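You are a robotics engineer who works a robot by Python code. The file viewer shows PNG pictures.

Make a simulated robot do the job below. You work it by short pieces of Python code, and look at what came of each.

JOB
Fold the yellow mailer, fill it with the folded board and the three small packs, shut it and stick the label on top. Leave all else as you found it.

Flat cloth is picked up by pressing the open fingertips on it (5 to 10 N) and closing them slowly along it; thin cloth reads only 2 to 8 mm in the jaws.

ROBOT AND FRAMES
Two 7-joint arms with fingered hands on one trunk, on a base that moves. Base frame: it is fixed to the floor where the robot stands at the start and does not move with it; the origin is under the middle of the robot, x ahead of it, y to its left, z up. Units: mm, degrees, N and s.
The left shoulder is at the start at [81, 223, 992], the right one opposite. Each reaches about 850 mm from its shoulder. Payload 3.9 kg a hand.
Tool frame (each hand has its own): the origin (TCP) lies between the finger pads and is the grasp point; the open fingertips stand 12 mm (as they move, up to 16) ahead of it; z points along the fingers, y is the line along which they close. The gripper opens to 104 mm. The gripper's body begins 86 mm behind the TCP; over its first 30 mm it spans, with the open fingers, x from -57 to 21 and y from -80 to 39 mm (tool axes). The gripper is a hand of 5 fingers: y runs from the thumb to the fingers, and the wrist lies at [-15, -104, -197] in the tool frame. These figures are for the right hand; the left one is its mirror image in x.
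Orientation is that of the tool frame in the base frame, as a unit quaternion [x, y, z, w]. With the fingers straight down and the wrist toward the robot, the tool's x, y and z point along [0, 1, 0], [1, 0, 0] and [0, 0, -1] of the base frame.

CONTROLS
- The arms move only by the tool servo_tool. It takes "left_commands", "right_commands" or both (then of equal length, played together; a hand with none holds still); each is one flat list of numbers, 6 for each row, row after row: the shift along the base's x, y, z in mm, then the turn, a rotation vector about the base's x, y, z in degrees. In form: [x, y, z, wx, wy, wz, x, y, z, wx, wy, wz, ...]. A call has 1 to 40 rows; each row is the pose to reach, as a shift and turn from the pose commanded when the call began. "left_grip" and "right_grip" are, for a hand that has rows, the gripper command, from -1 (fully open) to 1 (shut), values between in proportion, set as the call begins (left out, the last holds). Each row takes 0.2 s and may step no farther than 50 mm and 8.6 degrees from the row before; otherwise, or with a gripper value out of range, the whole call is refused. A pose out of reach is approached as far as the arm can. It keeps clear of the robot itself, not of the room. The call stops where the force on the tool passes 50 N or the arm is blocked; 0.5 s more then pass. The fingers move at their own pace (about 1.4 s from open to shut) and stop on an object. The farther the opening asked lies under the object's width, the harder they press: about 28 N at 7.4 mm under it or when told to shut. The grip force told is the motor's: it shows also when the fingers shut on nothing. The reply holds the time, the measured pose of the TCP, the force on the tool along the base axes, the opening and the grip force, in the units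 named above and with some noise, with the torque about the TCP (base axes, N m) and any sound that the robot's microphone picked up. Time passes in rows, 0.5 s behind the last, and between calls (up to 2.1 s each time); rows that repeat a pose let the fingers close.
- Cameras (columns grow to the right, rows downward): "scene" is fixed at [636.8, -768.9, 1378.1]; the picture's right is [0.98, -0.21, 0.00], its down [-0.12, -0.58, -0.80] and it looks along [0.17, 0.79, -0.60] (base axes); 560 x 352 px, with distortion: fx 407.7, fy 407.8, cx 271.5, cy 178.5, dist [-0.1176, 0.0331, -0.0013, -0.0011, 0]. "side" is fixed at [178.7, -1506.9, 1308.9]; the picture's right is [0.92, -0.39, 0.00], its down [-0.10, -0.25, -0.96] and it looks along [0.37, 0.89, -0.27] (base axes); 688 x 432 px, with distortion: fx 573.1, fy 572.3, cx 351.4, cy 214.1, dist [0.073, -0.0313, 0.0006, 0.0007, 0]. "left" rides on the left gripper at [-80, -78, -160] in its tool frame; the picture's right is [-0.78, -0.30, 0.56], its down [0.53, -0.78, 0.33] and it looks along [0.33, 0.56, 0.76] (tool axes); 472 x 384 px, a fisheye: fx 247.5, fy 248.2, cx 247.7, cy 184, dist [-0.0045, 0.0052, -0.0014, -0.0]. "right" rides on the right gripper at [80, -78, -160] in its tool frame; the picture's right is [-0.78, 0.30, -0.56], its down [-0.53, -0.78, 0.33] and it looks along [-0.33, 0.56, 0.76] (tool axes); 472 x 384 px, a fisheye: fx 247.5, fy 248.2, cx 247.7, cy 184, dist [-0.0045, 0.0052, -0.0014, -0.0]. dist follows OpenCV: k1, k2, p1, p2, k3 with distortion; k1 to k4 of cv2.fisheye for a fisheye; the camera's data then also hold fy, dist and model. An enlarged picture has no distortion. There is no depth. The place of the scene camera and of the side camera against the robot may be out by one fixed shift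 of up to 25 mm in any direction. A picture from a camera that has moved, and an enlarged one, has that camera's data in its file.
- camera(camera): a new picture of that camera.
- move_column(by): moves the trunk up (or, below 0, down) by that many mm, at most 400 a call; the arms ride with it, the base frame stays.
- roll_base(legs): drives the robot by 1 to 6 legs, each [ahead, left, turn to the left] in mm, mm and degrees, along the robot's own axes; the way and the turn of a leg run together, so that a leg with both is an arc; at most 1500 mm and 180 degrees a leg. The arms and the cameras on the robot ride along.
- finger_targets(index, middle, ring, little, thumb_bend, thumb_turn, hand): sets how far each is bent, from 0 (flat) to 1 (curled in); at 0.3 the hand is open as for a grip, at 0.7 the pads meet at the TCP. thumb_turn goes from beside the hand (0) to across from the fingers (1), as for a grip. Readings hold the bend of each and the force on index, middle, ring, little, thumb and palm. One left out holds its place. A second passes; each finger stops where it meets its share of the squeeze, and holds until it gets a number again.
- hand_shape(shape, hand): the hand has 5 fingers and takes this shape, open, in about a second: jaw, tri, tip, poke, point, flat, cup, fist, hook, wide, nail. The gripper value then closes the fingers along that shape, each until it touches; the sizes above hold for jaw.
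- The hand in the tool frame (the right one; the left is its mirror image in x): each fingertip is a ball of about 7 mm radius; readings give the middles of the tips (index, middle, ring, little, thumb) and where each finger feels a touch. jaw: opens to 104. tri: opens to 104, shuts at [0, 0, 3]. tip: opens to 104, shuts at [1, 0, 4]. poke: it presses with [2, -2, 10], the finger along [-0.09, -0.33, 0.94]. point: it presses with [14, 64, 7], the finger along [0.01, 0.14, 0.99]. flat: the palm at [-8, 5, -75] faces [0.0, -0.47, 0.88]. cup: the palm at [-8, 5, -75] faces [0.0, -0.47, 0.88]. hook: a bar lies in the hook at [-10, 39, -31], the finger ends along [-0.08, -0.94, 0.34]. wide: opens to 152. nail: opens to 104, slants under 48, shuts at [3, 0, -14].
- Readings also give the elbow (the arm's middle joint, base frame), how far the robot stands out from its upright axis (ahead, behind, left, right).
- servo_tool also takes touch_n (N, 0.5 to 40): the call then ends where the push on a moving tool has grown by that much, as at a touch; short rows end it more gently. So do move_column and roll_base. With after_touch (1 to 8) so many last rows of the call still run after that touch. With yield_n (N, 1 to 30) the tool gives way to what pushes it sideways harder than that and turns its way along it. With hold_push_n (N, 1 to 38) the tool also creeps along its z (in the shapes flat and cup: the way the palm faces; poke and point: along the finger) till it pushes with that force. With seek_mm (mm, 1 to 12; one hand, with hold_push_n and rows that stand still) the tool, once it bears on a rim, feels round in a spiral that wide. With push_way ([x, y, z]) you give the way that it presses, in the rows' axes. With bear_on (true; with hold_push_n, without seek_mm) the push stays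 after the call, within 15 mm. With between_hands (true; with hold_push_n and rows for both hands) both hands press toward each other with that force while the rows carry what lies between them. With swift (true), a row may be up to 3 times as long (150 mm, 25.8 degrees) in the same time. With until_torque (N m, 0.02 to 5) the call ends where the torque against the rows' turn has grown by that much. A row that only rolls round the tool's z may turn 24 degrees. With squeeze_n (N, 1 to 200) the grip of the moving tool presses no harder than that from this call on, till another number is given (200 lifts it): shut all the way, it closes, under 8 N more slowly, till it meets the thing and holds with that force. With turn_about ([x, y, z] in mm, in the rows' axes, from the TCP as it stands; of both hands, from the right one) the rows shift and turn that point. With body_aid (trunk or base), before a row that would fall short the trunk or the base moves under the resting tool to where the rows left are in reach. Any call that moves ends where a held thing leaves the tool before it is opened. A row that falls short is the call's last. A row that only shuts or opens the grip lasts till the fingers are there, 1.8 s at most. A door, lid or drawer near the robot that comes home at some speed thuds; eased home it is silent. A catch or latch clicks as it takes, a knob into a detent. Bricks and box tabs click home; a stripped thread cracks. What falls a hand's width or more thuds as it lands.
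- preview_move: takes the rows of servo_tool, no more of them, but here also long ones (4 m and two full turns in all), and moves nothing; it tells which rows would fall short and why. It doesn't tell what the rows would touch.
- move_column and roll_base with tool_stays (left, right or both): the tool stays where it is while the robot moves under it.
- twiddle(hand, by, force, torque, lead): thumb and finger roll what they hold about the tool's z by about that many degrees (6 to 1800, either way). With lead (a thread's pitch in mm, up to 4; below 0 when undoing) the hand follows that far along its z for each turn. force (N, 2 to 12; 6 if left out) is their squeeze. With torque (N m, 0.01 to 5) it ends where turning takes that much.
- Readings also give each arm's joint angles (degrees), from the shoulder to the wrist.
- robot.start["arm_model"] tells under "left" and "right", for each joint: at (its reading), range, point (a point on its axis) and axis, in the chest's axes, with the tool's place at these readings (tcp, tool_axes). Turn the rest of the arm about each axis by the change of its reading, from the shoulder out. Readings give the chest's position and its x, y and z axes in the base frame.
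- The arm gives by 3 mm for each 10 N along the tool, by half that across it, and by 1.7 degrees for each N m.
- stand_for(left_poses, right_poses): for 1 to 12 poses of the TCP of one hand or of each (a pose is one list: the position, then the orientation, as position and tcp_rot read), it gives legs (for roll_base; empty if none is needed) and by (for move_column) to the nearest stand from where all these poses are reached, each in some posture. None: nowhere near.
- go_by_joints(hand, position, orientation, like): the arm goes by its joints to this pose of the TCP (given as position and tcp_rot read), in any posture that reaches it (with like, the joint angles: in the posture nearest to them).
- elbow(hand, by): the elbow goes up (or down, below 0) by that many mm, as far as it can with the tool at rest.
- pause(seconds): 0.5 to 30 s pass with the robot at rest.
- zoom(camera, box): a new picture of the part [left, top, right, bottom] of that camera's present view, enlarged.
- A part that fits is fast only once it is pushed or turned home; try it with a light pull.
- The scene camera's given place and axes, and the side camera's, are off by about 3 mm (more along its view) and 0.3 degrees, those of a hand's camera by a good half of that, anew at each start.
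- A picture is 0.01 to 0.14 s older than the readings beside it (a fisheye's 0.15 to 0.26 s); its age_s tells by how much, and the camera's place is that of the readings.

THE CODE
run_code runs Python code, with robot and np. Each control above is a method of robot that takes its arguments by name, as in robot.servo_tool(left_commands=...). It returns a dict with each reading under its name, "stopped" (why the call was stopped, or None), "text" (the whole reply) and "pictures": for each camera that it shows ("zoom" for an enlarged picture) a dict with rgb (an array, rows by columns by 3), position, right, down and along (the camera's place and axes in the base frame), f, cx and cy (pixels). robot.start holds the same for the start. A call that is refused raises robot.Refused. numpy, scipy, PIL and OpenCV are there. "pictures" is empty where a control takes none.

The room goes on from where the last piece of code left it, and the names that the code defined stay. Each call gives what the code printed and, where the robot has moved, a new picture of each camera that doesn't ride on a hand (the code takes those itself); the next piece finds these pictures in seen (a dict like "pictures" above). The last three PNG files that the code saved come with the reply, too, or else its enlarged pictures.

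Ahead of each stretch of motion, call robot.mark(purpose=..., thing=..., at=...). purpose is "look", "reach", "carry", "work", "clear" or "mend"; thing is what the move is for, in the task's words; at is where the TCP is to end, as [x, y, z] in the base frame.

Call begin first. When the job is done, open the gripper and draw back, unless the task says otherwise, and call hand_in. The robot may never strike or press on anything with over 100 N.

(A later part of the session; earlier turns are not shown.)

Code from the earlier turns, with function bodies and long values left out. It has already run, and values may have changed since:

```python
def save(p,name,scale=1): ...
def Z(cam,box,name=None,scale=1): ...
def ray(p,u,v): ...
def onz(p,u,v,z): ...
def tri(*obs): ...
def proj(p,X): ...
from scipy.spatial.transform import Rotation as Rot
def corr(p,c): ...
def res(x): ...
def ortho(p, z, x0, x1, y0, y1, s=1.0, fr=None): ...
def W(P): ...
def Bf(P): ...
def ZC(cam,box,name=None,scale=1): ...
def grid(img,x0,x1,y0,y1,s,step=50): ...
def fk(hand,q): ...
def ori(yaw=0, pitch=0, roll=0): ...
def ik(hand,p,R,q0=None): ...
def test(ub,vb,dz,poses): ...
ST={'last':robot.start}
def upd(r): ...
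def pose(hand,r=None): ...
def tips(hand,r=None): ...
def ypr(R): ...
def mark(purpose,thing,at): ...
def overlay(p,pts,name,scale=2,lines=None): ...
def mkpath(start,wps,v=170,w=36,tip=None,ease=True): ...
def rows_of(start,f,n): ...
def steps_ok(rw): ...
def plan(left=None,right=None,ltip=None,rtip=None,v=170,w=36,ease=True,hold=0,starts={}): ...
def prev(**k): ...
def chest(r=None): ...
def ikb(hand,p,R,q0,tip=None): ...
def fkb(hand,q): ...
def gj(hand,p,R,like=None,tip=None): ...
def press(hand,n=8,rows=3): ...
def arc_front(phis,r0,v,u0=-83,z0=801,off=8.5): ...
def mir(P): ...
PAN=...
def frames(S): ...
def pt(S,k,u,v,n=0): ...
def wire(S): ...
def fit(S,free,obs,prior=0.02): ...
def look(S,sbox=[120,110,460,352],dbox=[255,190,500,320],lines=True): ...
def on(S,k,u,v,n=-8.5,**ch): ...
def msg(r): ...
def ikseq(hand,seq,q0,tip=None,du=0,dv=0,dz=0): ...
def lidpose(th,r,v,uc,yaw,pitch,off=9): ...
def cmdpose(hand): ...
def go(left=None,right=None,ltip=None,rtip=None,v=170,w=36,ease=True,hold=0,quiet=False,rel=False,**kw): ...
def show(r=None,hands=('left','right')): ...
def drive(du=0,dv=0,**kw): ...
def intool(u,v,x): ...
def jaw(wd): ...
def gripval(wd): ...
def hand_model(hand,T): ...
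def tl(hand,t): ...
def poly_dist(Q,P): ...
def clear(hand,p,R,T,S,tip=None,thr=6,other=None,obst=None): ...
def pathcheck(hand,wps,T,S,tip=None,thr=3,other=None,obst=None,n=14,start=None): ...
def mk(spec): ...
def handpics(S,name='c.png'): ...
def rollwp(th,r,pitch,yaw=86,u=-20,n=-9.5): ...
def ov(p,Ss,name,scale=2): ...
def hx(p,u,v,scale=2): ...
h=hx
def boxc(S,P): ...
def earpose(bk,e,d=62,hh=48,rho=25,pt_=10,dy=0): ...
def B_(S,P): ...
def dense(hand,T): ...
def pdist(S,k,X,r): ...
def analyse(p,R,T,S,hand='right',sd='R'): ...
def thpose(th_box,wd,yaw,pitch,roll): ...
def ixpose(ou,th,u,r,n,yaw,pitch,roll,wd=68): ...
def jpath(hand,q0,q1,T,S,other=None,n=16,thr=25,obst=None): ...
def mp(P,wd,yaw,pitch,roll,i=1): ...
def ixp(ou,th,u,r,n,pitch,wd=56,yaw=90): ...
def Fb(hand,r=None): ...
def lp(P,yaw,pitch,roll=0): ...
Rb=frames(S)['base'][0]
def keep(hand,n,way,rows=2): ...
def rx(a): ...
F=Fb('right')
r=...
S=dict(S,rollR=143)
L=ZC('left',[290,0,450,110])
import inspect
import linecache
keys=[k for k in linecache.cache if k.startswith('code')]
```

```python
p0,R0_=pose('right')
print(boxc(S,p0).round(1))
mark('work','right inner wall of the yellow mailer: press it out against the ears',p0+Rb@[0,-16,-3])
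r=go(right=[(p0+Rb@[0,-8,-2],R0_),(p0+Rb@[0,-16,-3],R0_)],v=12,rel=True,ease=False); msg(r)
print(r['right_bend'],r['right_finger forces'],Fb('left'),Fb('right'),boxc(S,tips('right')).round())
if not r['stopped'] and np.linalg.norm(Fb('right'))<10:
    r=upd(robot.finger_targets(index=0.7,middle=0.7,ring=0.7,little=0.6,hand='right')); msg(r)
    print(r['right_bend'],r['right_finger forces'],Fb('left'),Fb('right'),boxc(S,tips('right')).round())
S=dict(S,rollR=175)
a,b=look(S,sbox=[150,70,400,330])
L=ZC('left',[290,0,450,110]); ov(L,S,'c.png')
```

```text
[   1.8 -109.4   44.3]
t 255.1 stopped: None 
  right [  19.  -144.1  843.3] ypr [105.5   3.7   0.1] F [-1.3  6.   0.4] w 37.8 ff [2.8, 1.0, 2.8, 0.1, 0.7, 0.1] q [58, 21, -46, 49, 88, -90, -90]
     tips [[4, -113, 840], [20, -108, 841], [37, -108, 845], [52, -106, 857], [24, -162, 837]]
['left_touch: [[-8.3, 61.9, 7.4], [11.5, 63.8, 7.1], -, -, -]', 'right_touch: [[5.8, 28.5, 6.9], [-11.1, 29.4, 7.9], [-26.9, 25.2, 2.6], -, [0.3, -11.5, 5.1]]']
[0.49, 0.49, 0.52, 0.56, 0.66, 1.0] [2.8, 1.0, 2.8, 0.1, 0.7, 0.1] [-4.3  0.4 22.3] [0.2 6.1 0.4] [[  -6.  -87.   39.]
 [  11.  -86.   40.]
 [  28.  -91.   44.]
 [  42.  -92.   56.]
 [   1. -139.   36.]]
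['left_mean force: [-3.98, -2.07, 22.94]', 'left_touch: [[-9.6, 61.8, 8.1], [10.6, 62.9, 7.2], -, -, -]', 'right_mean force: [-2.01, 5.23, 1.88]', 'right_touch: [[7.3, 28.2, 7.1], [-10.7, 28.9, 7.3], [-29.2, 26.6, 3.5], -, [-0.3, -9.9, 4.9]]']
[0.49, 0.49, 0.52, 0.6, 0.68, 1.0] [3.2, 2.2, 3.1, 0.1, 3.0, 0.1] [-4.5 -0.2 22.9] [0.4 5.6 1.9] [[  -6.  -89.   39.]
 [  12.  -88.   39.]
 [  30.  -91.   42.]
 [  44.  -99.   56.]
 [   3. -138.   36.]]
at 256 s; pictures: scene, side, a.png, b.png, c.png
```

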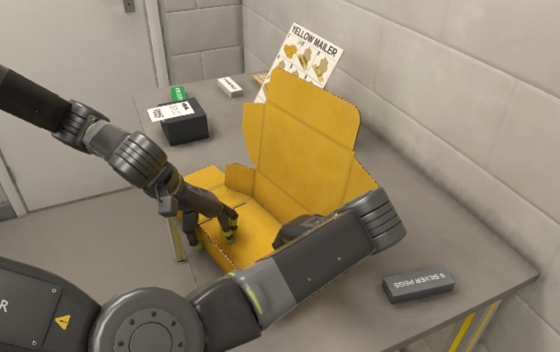

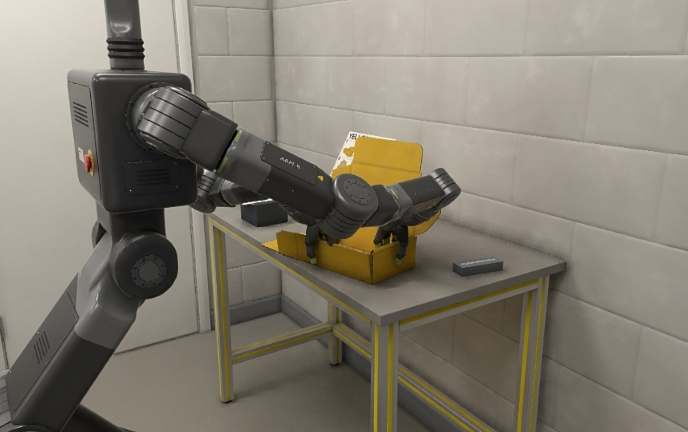

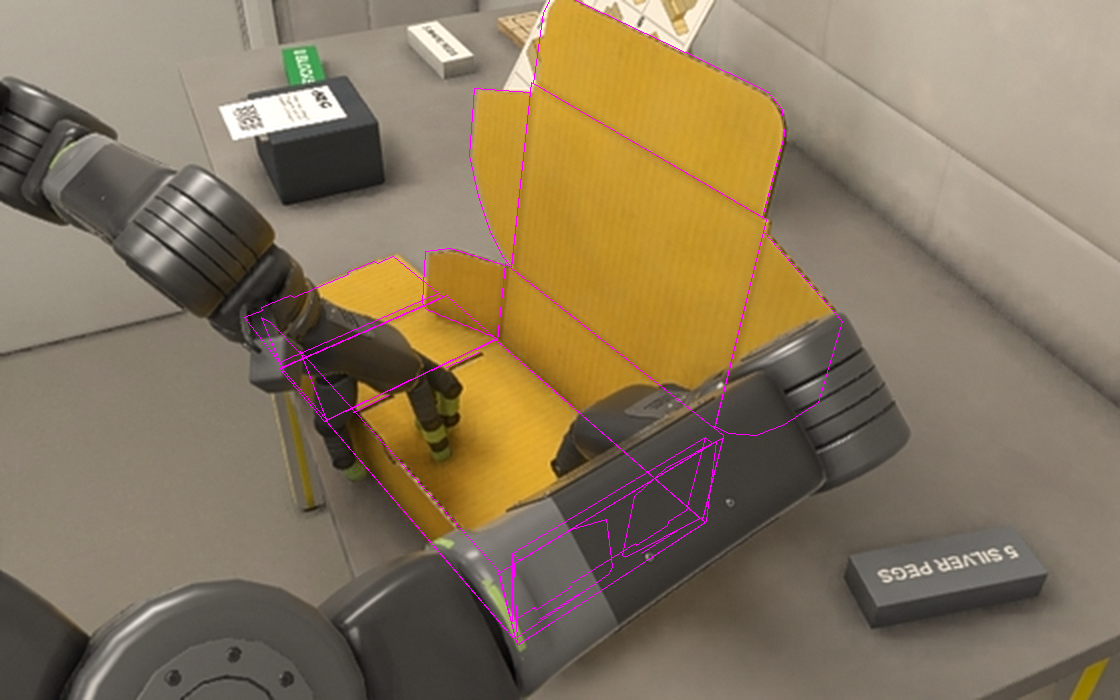

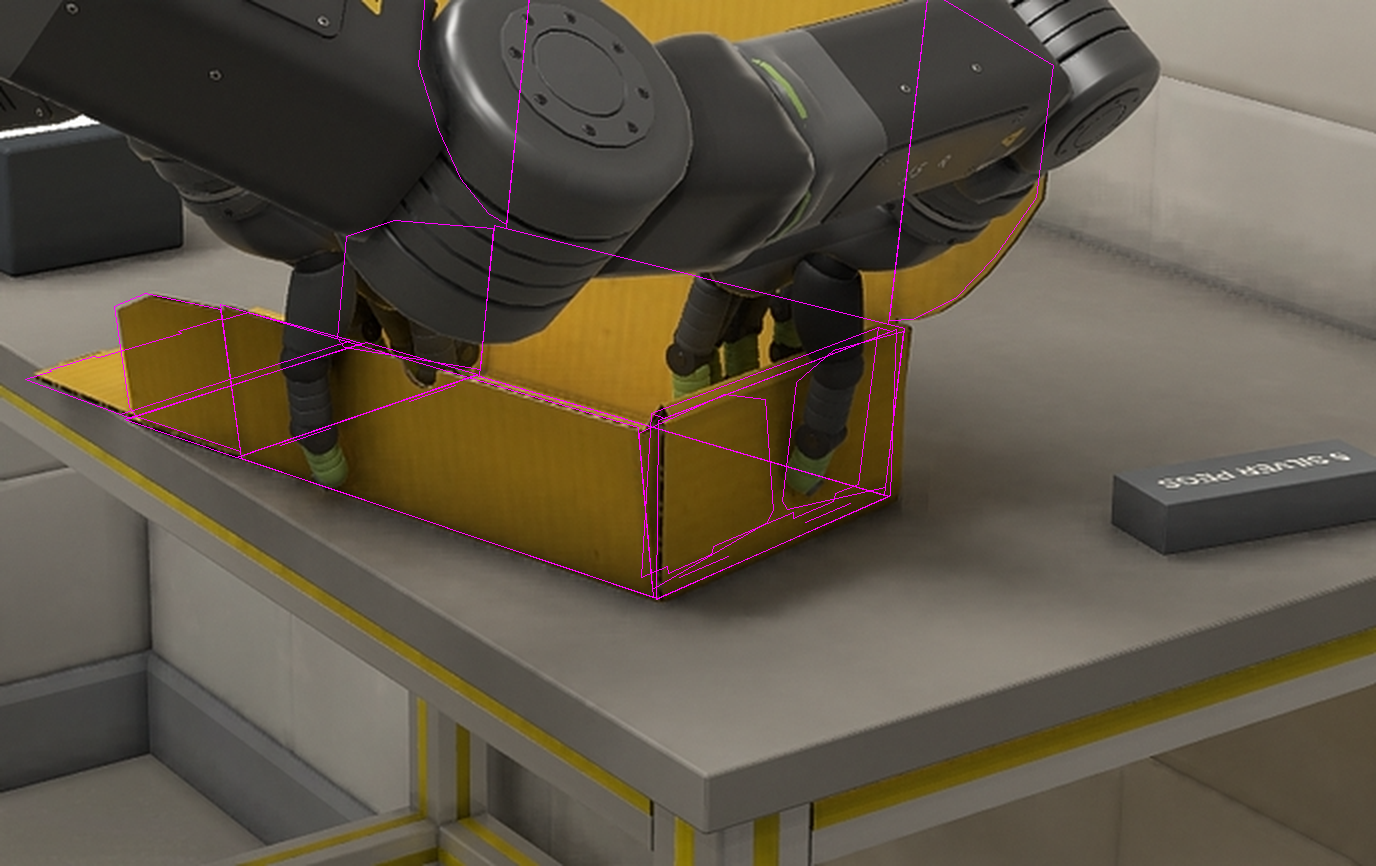

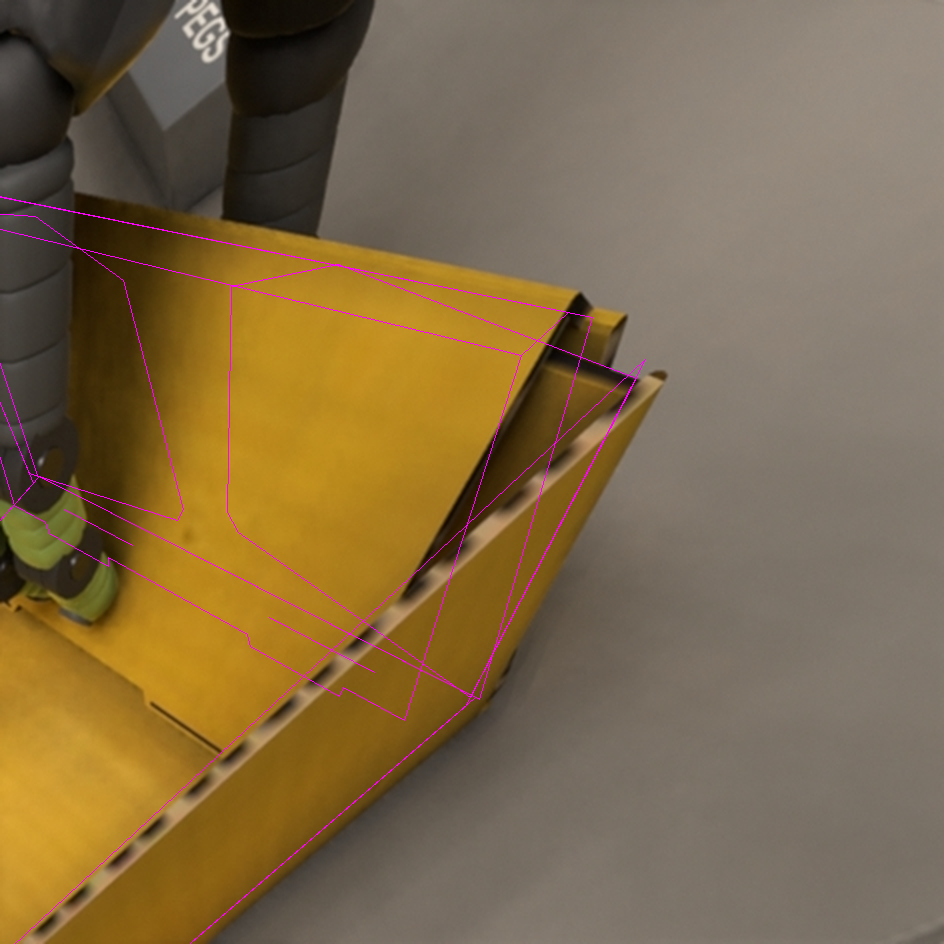

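```python
S=dict(S,rollR=150)
z1=ZC('side',[355,235,395,285]); ov(z1,S,'a.png'); overlay(z1,None,'b.png',2,None)
L=ZC('left',[360,20,420,70]); overlay(L,None,'c.png',2,None)
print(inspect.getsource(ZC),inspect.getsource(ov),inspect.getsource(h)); print(PAN)
```

```text
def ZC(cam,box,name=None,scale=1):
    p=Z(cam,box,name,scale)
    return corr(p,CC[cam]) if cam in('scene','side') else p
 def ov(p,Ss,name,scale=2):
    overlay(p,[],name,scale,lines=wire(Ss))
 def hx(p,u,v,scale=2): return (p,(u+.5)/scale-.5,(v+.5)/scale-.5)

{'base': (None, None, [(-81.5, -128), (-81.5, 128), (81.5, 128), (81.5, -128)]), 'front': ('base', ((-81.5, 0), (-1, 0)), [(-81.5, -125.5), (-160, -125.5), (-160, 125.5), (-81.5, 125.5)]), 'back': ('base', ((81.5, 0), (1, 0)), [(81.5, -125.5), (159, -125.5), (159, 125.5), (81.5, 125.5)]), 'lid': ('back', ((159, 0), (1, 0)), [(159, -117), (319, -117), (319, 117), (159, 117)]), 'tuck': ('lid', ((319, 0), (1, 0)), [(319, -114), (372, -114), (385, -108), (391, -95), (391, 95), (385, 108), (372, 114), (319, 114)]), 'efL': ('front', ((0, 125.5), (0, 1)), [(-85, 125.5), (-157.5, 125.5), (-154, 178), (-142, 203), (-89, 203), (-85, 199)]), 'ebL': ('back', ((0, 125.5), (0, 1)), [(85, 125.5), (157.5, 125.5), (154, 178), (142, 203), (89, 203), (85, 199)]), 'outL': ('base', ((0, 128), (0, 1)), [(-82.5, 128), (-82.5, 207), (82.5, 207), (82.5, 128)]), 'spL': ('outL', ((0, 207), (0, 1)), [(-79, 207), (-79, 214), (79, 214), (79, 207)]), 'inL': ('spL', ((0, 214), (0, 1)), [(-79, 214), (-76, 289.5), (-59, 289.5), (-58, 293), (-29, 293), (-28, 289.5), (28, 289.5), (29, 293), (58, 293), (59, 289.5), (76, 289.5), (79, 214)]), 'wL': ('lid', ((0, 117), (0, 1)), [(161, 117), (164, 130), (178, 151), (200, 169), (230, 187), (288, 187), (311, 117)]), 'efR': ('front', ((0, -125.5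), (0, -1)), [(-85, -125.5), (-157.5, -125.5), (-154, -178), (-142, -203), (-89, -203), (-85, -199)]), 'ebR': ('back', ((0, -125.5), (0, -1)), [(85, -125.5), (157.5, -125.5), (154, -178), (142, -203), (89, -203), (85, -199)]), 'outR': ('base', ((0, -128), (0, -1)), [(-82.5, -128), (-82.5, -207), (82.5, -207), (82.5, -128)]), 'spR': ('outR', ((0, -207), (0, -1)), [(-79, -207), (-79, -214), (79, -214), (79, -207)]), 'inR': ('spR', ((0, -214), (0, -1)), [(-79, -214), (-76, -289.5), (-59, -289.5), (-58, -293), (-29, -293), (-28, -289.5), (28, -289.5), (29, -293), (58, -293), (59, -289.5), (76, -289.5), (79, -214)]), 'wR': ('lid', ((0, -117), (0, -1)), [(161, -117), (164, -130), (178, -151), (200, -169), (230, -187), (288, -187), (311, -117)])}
at 256 s; pictures: a.png, b.png, c.png
```

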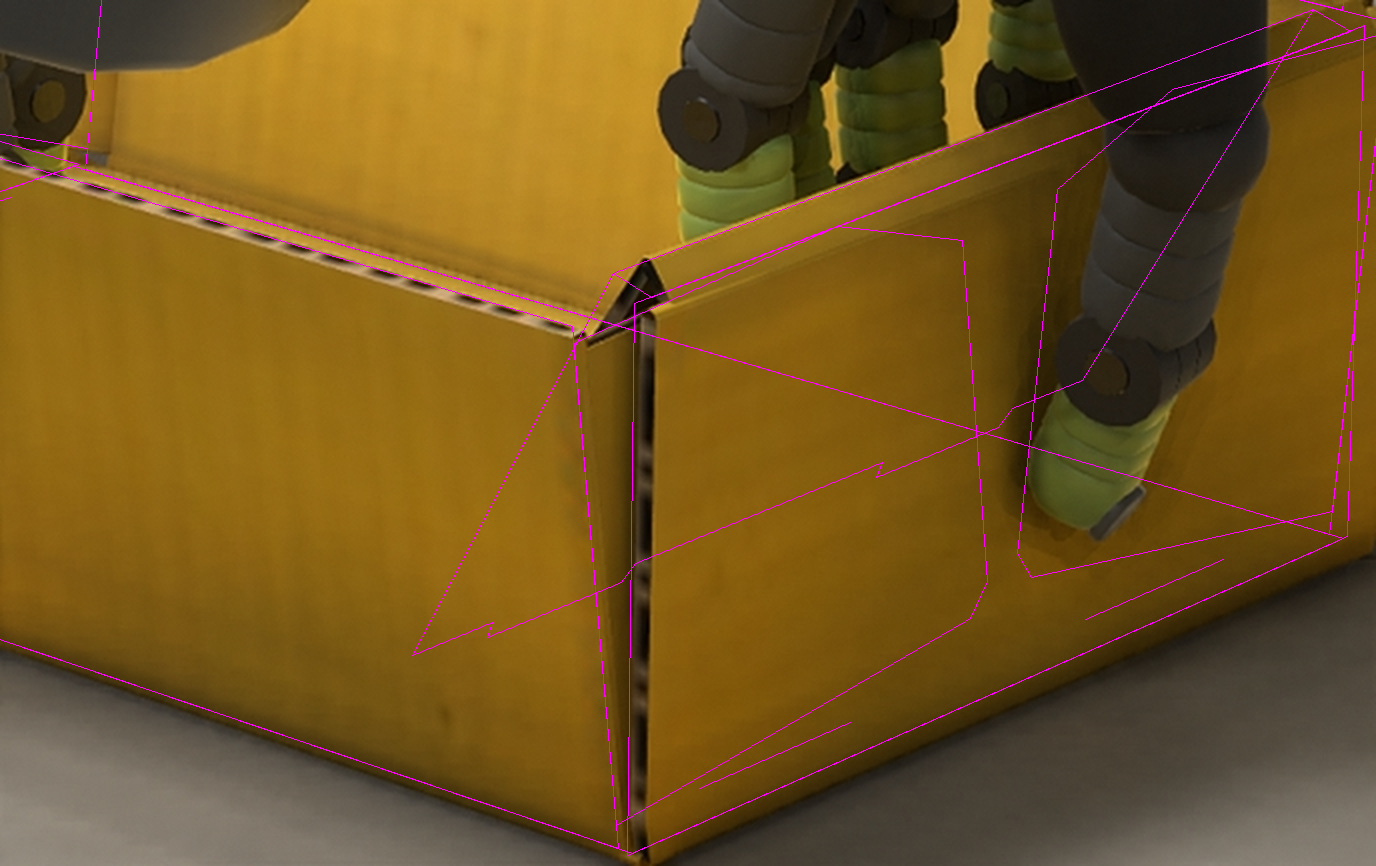

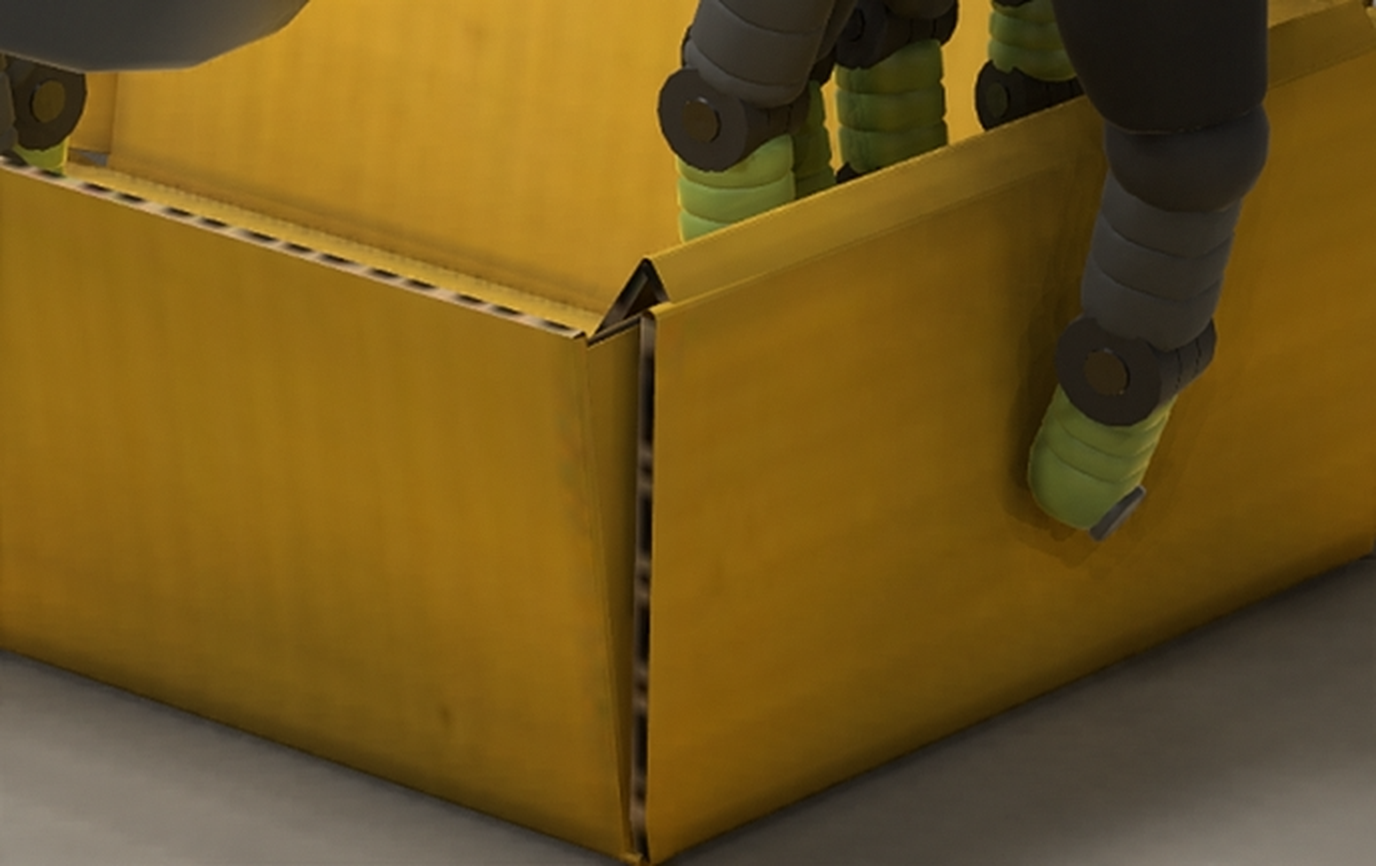

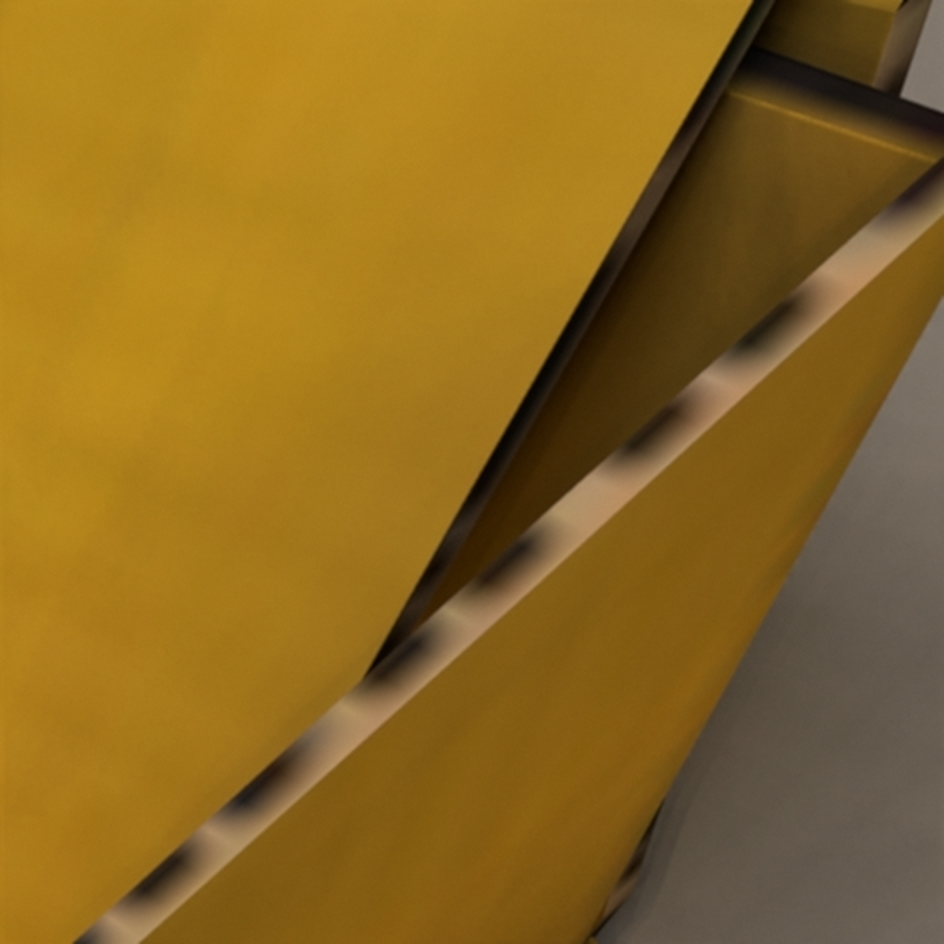

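```python
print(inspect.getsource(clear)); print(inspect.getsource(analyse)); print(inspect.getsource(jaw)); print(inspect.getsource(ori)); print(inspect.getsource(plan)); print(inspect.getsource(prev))
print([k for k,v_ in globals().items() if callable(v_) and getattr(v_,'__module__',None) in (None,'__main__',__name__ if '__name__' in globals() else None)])
L=ZC('left',[230,0,370,110]); overlay(L,None,'c.png',2,None)
Rr=ZC('right',[200,100,400,300]); overlay(Rr,None,'b.png',2,None)
```

```text
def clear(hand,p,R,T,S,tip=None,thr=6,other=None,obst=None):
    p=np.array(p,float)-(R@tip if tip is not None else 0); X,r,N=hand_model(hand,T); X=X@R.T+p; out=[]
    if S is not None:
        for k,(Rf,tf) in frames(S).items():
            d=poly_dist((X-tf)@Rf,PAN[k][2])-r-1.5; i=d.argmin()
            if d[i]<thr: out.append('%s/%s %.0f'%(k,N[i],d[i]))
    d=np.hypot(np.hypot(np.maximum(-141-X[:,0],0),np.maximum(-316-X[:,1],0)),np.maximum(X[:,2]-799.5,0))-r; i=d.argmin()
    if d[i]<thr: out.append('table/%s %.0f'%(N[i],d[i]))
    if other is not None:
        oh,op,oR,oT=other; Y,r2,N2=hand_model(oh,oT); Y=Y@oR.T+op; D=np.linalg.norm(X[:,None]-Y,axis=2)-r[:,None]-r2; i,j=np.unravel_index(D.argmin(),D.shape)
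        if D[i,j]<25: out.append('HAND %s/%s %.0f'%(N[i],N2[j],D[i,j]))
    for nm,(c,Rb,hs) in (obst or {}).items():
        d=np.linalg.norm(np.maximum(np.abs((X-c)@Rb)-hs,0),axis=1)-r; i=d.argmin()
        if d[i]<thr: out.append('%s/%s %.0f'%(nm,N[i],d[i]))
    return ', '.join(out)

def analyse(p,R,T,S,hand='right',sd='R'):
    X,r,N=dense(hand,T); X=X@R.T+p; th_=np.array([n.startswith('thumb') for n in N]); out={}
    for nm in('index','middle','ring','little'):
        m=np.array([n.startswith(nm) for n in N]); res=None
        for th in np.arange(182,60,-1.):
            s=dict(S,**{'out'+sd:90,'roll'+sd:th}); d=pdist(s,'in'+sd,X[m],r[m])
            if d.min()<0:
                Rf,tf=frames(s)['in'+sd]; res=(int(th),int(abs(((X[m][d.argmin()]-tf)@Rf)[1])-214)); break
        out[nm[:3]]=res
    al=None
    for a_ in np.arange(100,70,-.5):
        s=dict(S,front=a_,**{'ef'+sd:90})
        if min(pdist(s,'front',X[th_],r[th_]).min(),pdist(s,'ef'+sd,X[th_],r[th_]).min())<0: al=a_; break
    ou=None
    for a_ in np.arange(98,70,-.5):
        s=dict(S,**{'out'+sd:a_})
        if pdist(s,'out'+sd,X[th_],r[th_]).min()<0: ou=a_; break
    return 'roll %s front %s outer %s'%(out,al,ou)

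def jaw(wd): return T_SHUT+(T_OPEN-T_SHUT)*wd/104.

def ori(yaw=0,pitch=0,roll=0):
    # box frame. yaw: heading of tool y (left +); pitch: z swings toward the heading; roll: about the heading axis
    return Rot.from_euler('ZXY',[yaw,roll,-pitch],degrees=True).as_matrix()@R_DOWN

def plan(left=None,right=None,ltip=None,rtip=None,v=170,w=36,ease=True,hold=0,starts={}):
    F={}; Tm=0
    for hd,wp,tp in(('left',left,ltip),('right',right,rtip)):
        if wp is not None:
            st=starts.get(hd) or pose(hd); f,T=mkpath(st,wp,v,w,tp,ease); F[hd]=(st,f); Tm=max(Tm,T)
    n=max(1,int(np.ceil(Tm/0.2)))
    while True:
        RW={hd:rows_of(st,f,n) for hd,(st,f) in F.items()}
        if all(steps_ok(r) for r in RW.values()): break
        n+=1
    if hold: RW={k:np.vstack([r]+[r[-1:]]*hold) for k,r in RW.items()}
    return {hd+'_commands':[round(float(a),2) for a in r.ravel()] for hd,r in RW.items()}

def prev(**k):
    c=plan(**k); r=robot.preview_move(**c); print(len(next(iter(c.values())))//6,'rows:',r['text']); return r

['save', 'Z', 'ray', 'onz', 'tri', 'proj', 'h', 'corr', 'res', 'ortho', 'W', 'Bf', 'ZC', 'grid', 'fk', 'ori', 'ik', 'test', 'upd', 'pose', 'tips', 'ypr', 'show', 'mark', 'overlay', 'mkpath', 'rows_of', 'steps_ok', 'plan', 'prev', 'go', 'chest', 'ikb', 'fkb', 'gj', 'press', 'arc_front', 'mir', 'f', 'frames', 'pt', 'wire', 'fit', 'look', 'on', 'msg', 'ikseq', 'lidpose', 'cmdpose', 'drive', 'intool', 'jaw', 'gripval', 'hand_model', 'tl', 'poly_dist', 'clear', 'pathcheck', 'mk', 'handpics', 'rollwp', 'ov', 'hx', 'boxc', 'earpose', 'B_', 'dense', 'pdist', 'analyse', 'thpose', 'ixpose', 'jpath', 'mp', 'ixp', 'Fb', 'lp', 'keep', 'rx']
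at 256 s; pictures: c.png, b.png
```

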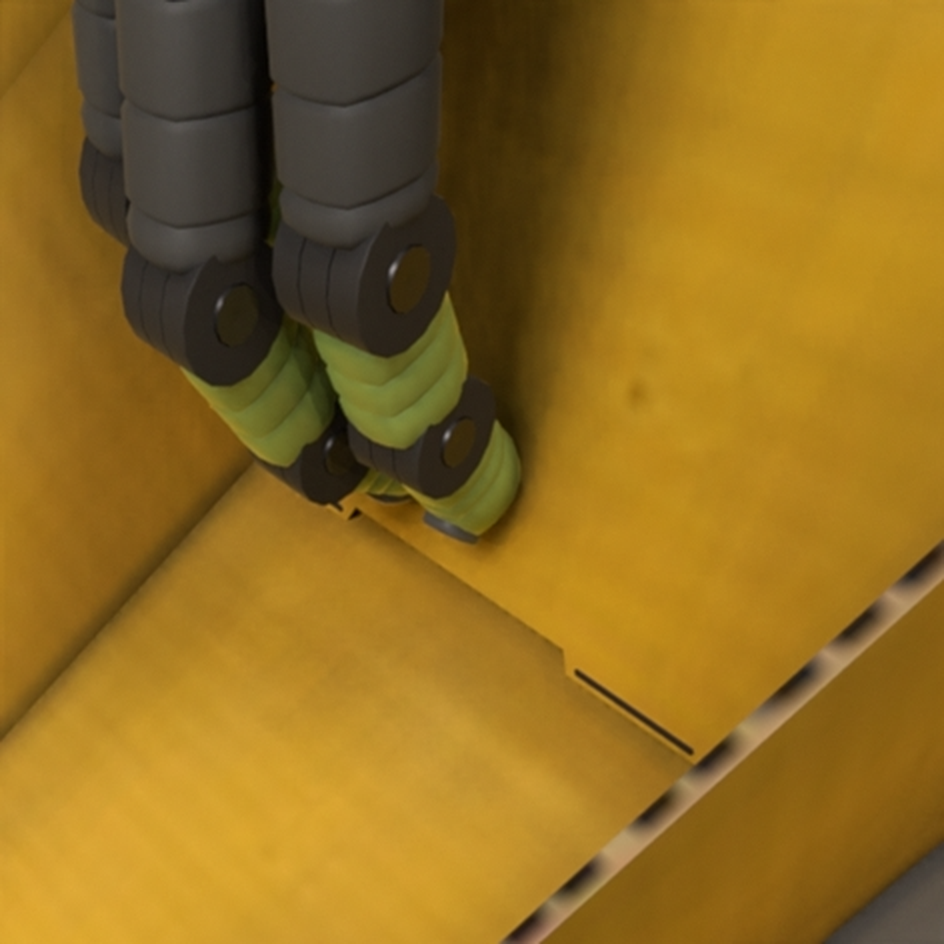

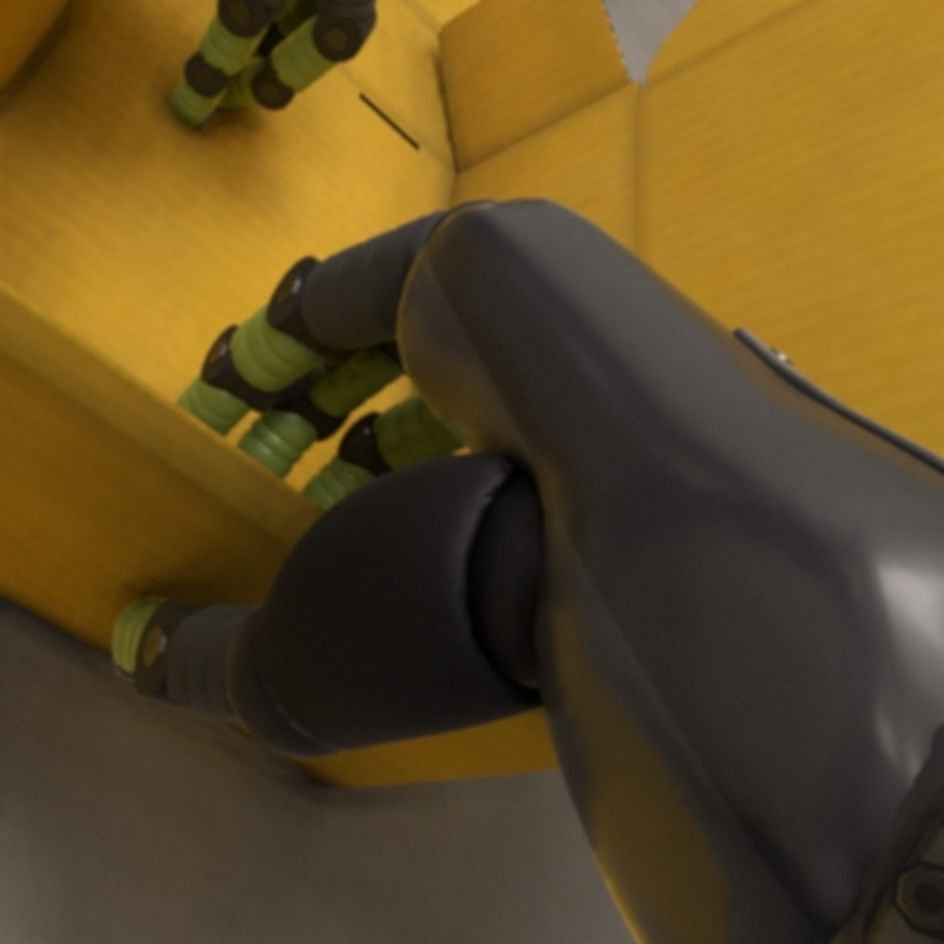

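```python
p0,R0_=pose('right'); TH=R0_.T@(tips('right')[4]-p0)
for pc,dz in ((15,-12),(24,-16),(30,-18)):
    R=Rot.from_rotvec(Rb[:,0]*np.radians(pc-3.5)).as_matrix()@R0_
    th=tips('right')[4]+[0,0,dz]; p=th-R@np.array([0,-18,3.])
    print(pc,ypr(R),boxc(S,p).round(),boxc(S,p+R@[-8,25,-64]).round(),boxc(S,p+R@[-8,5,-75]).round()); prev(right=[(p,R)])
L=ZC('left',[250,-0,400,60]); overlay(L,None,'c.png',2,None)
```

```text
15 [105.6  15.3  -0.3] [   2. -122.   31.] [  10. -114.  100.] [  10. -137.  105.]
3 rows: every row is in reach
right fingertips at the last pose, as now bent (base frame): [[771.0, -310.0, 834.0], [787.0, -301.0, 834.0], [805.0, -297.0, 836.0], [822.0, -301.0, 847.0], [798.0, -350.0, 821.0]]
24 [105.5  24.2  -0.5] [   2. -123.   30.] [  10. -127.   99.] [  10. -149.  100.]
5 rows: every row is in reach
right fingertips at the last pose, as now bent (base frame): [[772.0, -312.0, 837.0], [788.0, -304.0, 838.0], [806.0, -299.0, 839.0], [824.0, -305.0, 849.0], [798.0, -349.0, 817.0]]
30 [105.5  30.2  -0.6] [   2. -124.   29.] [  10. -135.   97.] [  10. -158.   97.]
6 rows: right hand would fall short: row 5, 6 (row 5: the arm is stretched; short by 3.0 mm and 5.0 degrees; the last pose is in reach with the trunk moved by -150.0 mm; with body_aid the robot looks for a place from which the rows are in reach)
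right fingertips at the last pose, as now bent (base frame): [[773.0, -314.0, 840.0], [789.0, -306.0, 841.0], [807.0, -301.0, 842.0], [825.0, -308.0, 850.0], [798.0, -349.0, 815.0]]
at 256 s; pictures: scene, side, c.png
```

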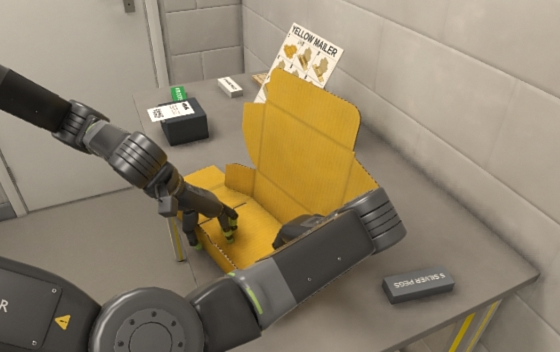

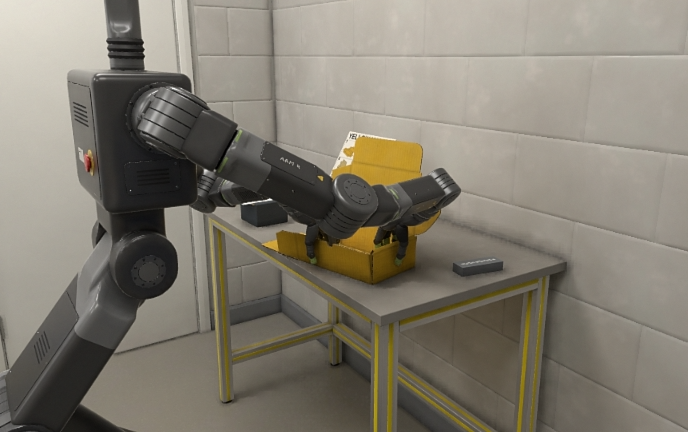

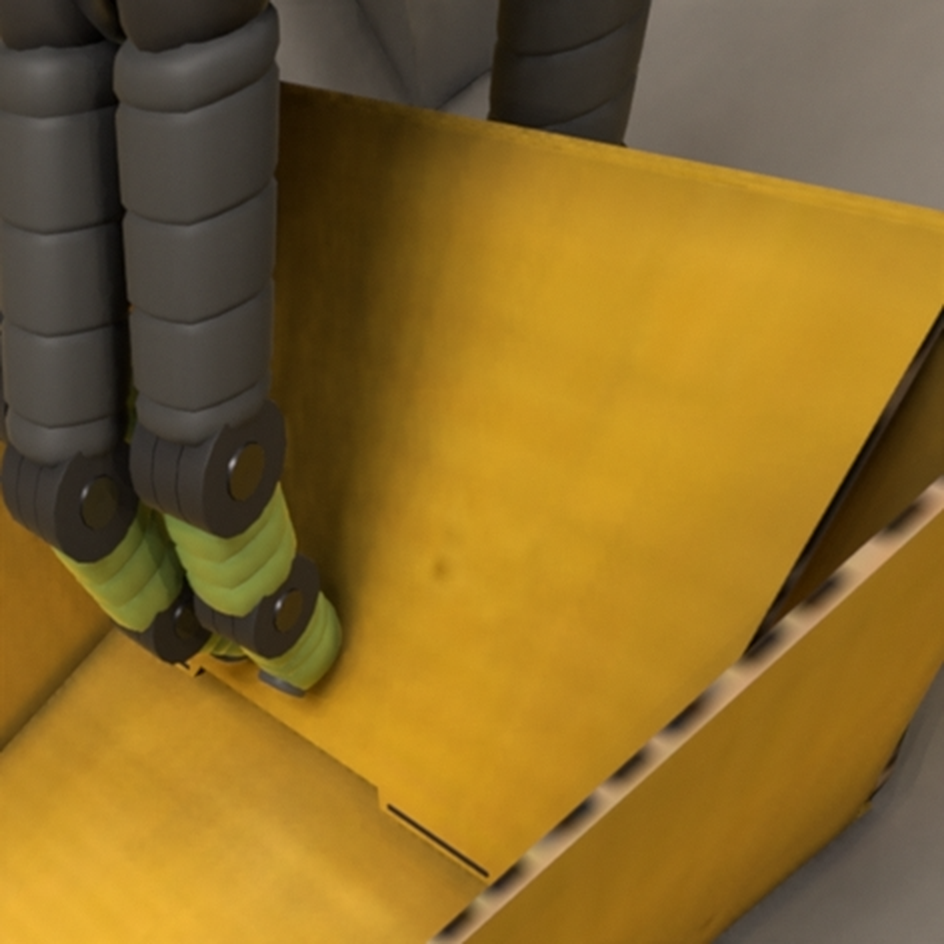

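```python
S=dict(S,v=S['v']-1.5,u=S['u']+0.4)
TR=np.array(ST['last']['right_fingertips']); OR=('right',)+pose('right')+(TR,)
def lix(P,wd,yaw,pitch,roll=0,i=0):
    T=tl('left',jaw(wd)); R=ori(yaw+S['yaw'],pitch,roll); return B_(S,P)-R@T[i],R
for yaw,pc,wd,u in ((-5,18,56,-50),(-15,18,56,-50),(-25,18,58,-50),(-15,25,58,-50),(-15,18,50,-56)):
    p,R=lix((u,-125,92),wd,yaw,pc)
    print(yaw,pc,wd,boxc(S,p+tl('left',jaw(wd))@R.T).round().tolist(),clear('left',p,R,jaw(wd),S,thr=6,other=OR))
    ikseq('left',[(p,R)],ST['last']['left_joint angles'])
```

```text
-5 18 56 [[-50.0, -125.0, 92.0], [-48.0, -108.0, 91.0], [-47.0, -92.0, 96.0], [-51.0, -76.0, 110.0], [-117.0, -113.0, 71.0]] efR/index2 5, outR/index2 4, spR/index2 3, inR/index2 3, HAND middle1/palm 12
   [ -63. -162.  885.] [  50.  -16.  -80.   77.  -10. -100.   85.] err 0.0 mg 7 [-260.  125. 1006.]
-15 18 56 [[-50.0, -125.0, 92.0], [-45.0, -109.0, 91.0], [-41.0, -93.0, 96.0], [-43.0, -77.0, 110.0], [-114.0, -102.0, 71.0]] efR/index2 5, outR/index2 4, spR/index2 3, inR/index2 3, HAND ring2/index1 9
   [ -63. -156.  885.] [ 49.  -9. -79.  85.  -8. -93.  79.] err 0.0 mg 13 [-255.  159.  996.]
-25 18 58 [[-50.0, -125.0, 92.0], [-43.0, -110.0, 91.0], [-36.0, -95.0, 96.0], [-35.0, -79.0, 110.0], [-111.0, -90.0, 70.0]] efR/index2 5, outR/index2 4, spR/index2 3, inR/index2 3, HAND ring2/index1 4
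   [ -62. -150.  885.] [ 50.  -3. -80.  91.  -4. -86.  73.] err 0.0 mg 19 [-247.  192.  996.]
-15 25 58 [[-50.0, -125.0, 92.0], [-45.0, -109.0, 91.0], [-42.0, -92.0, 96.0], [-45.0, -76.0, 110.0], [-113.0, -102.0, 62.0]] efR/index2 5, outR/index2 4, spR/index2 3, inR/index2 3, HAND ring2/index1 13
   [ -63. -156.  881.] [ 43. -10. -79.  85. -21. -91.  78.] err 0.0 mg 13 [-278.  158.  973.]
-15 18 50 [[-56.0, -125.0, 92.0], [-51.0, -109.0, 92.0], [-47.0, -93.0, 96.0], [-49.0, -77.0, 110.0], [-114.0, -103.0, 73.0]] efR/index2 5, outR/index2 4, spR/index2 3, inR/index2 3, HAND ring2/index1 13
   [ -66. -157.  886.] [ 50. -10. -81.  86.  -7. -94.  80.] err 0.0 mg 13 [-252.  158. 1000.]
at 256 s; pictures: none, as the robot has not moved
```

```python
p0,R0_=pose('left')
H=lix((-52,-125,103),50,-10,22)
W1=[(p0+Rb@[-2,0,25],R0_),(p0+Rb@[-6,-8,72],ori(S['yaw']-10,-3))]
W2=[(B_(S,(-92,10,108)),ori(S['yaw']-10,7)),(H[0]+Rb@[-3,22,10],ori(S['yaw']-10,20)),H]
pathcheck('left',W1,jaw(96),S,other=OR,thr=3); pathcheck('left',W2,jaw(50),S,other=OR,thr=4,start=W1[-1]); pathcheck('left',W2,jaw(80),S,other=OR,thr=4,start=W1[-1]); prev(left=W1+W2)
mark('work','right inner wall of the yellow mailer: hold it',pose('right')[0])
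r=upd(robot.finger_targets(index=0.505,middle=0.50,ring=0.525,little=0.55,thumb_bend=0.70,hand='right')); print(r['right_bend'],r['right_finger forces'],Fb('right'))
mark('reach','top of the right wall of the yellow mailer',H[0])
r=go(left=W1,v=110,left_grip=gripval(96)); print(r['right_bend'],r['right_finger forces'],Fb('right'))
r=go(left=W2,v=150,left_grip=gripval(50)); print(r['right_bend'],r['right_finger forces'],Fb('right'))
a,b=look(S,sbox=[150,70,400,330])
L2,R2=handpics(S)
```

```text
left path: ['1/14: base/middle2 3']
left path: ['11/14: HAND middle2/index1 25', '12/14: HAND middle2/index1 20', '13/14: HAND middle2/index1 17', '14/14: HAND middle2/palm 15']
left path: ['9/14: HAND index2/index1 23', '10/14: HAND index2/index1 17', '11/14: HAND index2/index1 12', '12/14: HAND middle2/index1 9', '13/14: HAND middle2/index1 7', '14/14: HAND ring2/index1 4']
10 rows: every row is in reach
left fingertips at the last pose, as now bent (base frame): [[763.0, -352.0, 899.0], [761.0, -334.0, 904.0], [752.0, -321.0, 901.0], [742.0, -309.0, 918.0], [703.0, -365.0, 878.0]]
[0.47, 0.47, 0.5, 0.55, 0.72, 1.0] [2.4, 2.3, 1.4, 0.1, 6.4, 0.1] [1.3 1.2 2.3]
t 259.7 stopped: None 
  left [-112.8   -4.8  894.4] ypr [ 4.9 -6.4  1.1] F [-0.3 -0.5 -0.2] w 96.4 ff [0.0, 0.0, 0.0, 0.0, 0.1, 0.1] q [51, 12, -69, 111, 22, -109, 78]
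     tips [[-60, -7, 885], [-60, 11, 884], [-60, 29, 888], [-61, 42, 907], [-169, -10, 897]]
[0.47, 0.48, 0.5, 0.55, 0.72, 1.0] [2.5, 2.5, 1.7, 0.0, 6.3, 0.0] [-2.6 -0.4  4.8]
t 261.8 stopped: None 
  left [ -63.3 -159.8  894.1] ypr [ 4.5 22.2  0.1] F [-0.1  0.1  0.1] w 49.4 ff [0.0, 0.0, 0.0, 0.1, 0.0, 0.1] q [58, -11, -90, 84, -2, -99, 93]
     tips [[-32, -162, 903], [-34, -147, 902], [-35, -130, 907], [-39, -115, 918], [-93, -163, 879]]
[0.47, 0.48, 0.5, 0.55, 0.72, 1.0] [2.5, 2.5, 1.6, 0.0, 6.5, 0.0] [-1.4  0.1  5.3]
at 262 s; pictures: scene, side, a.png, b.png, c.png
```

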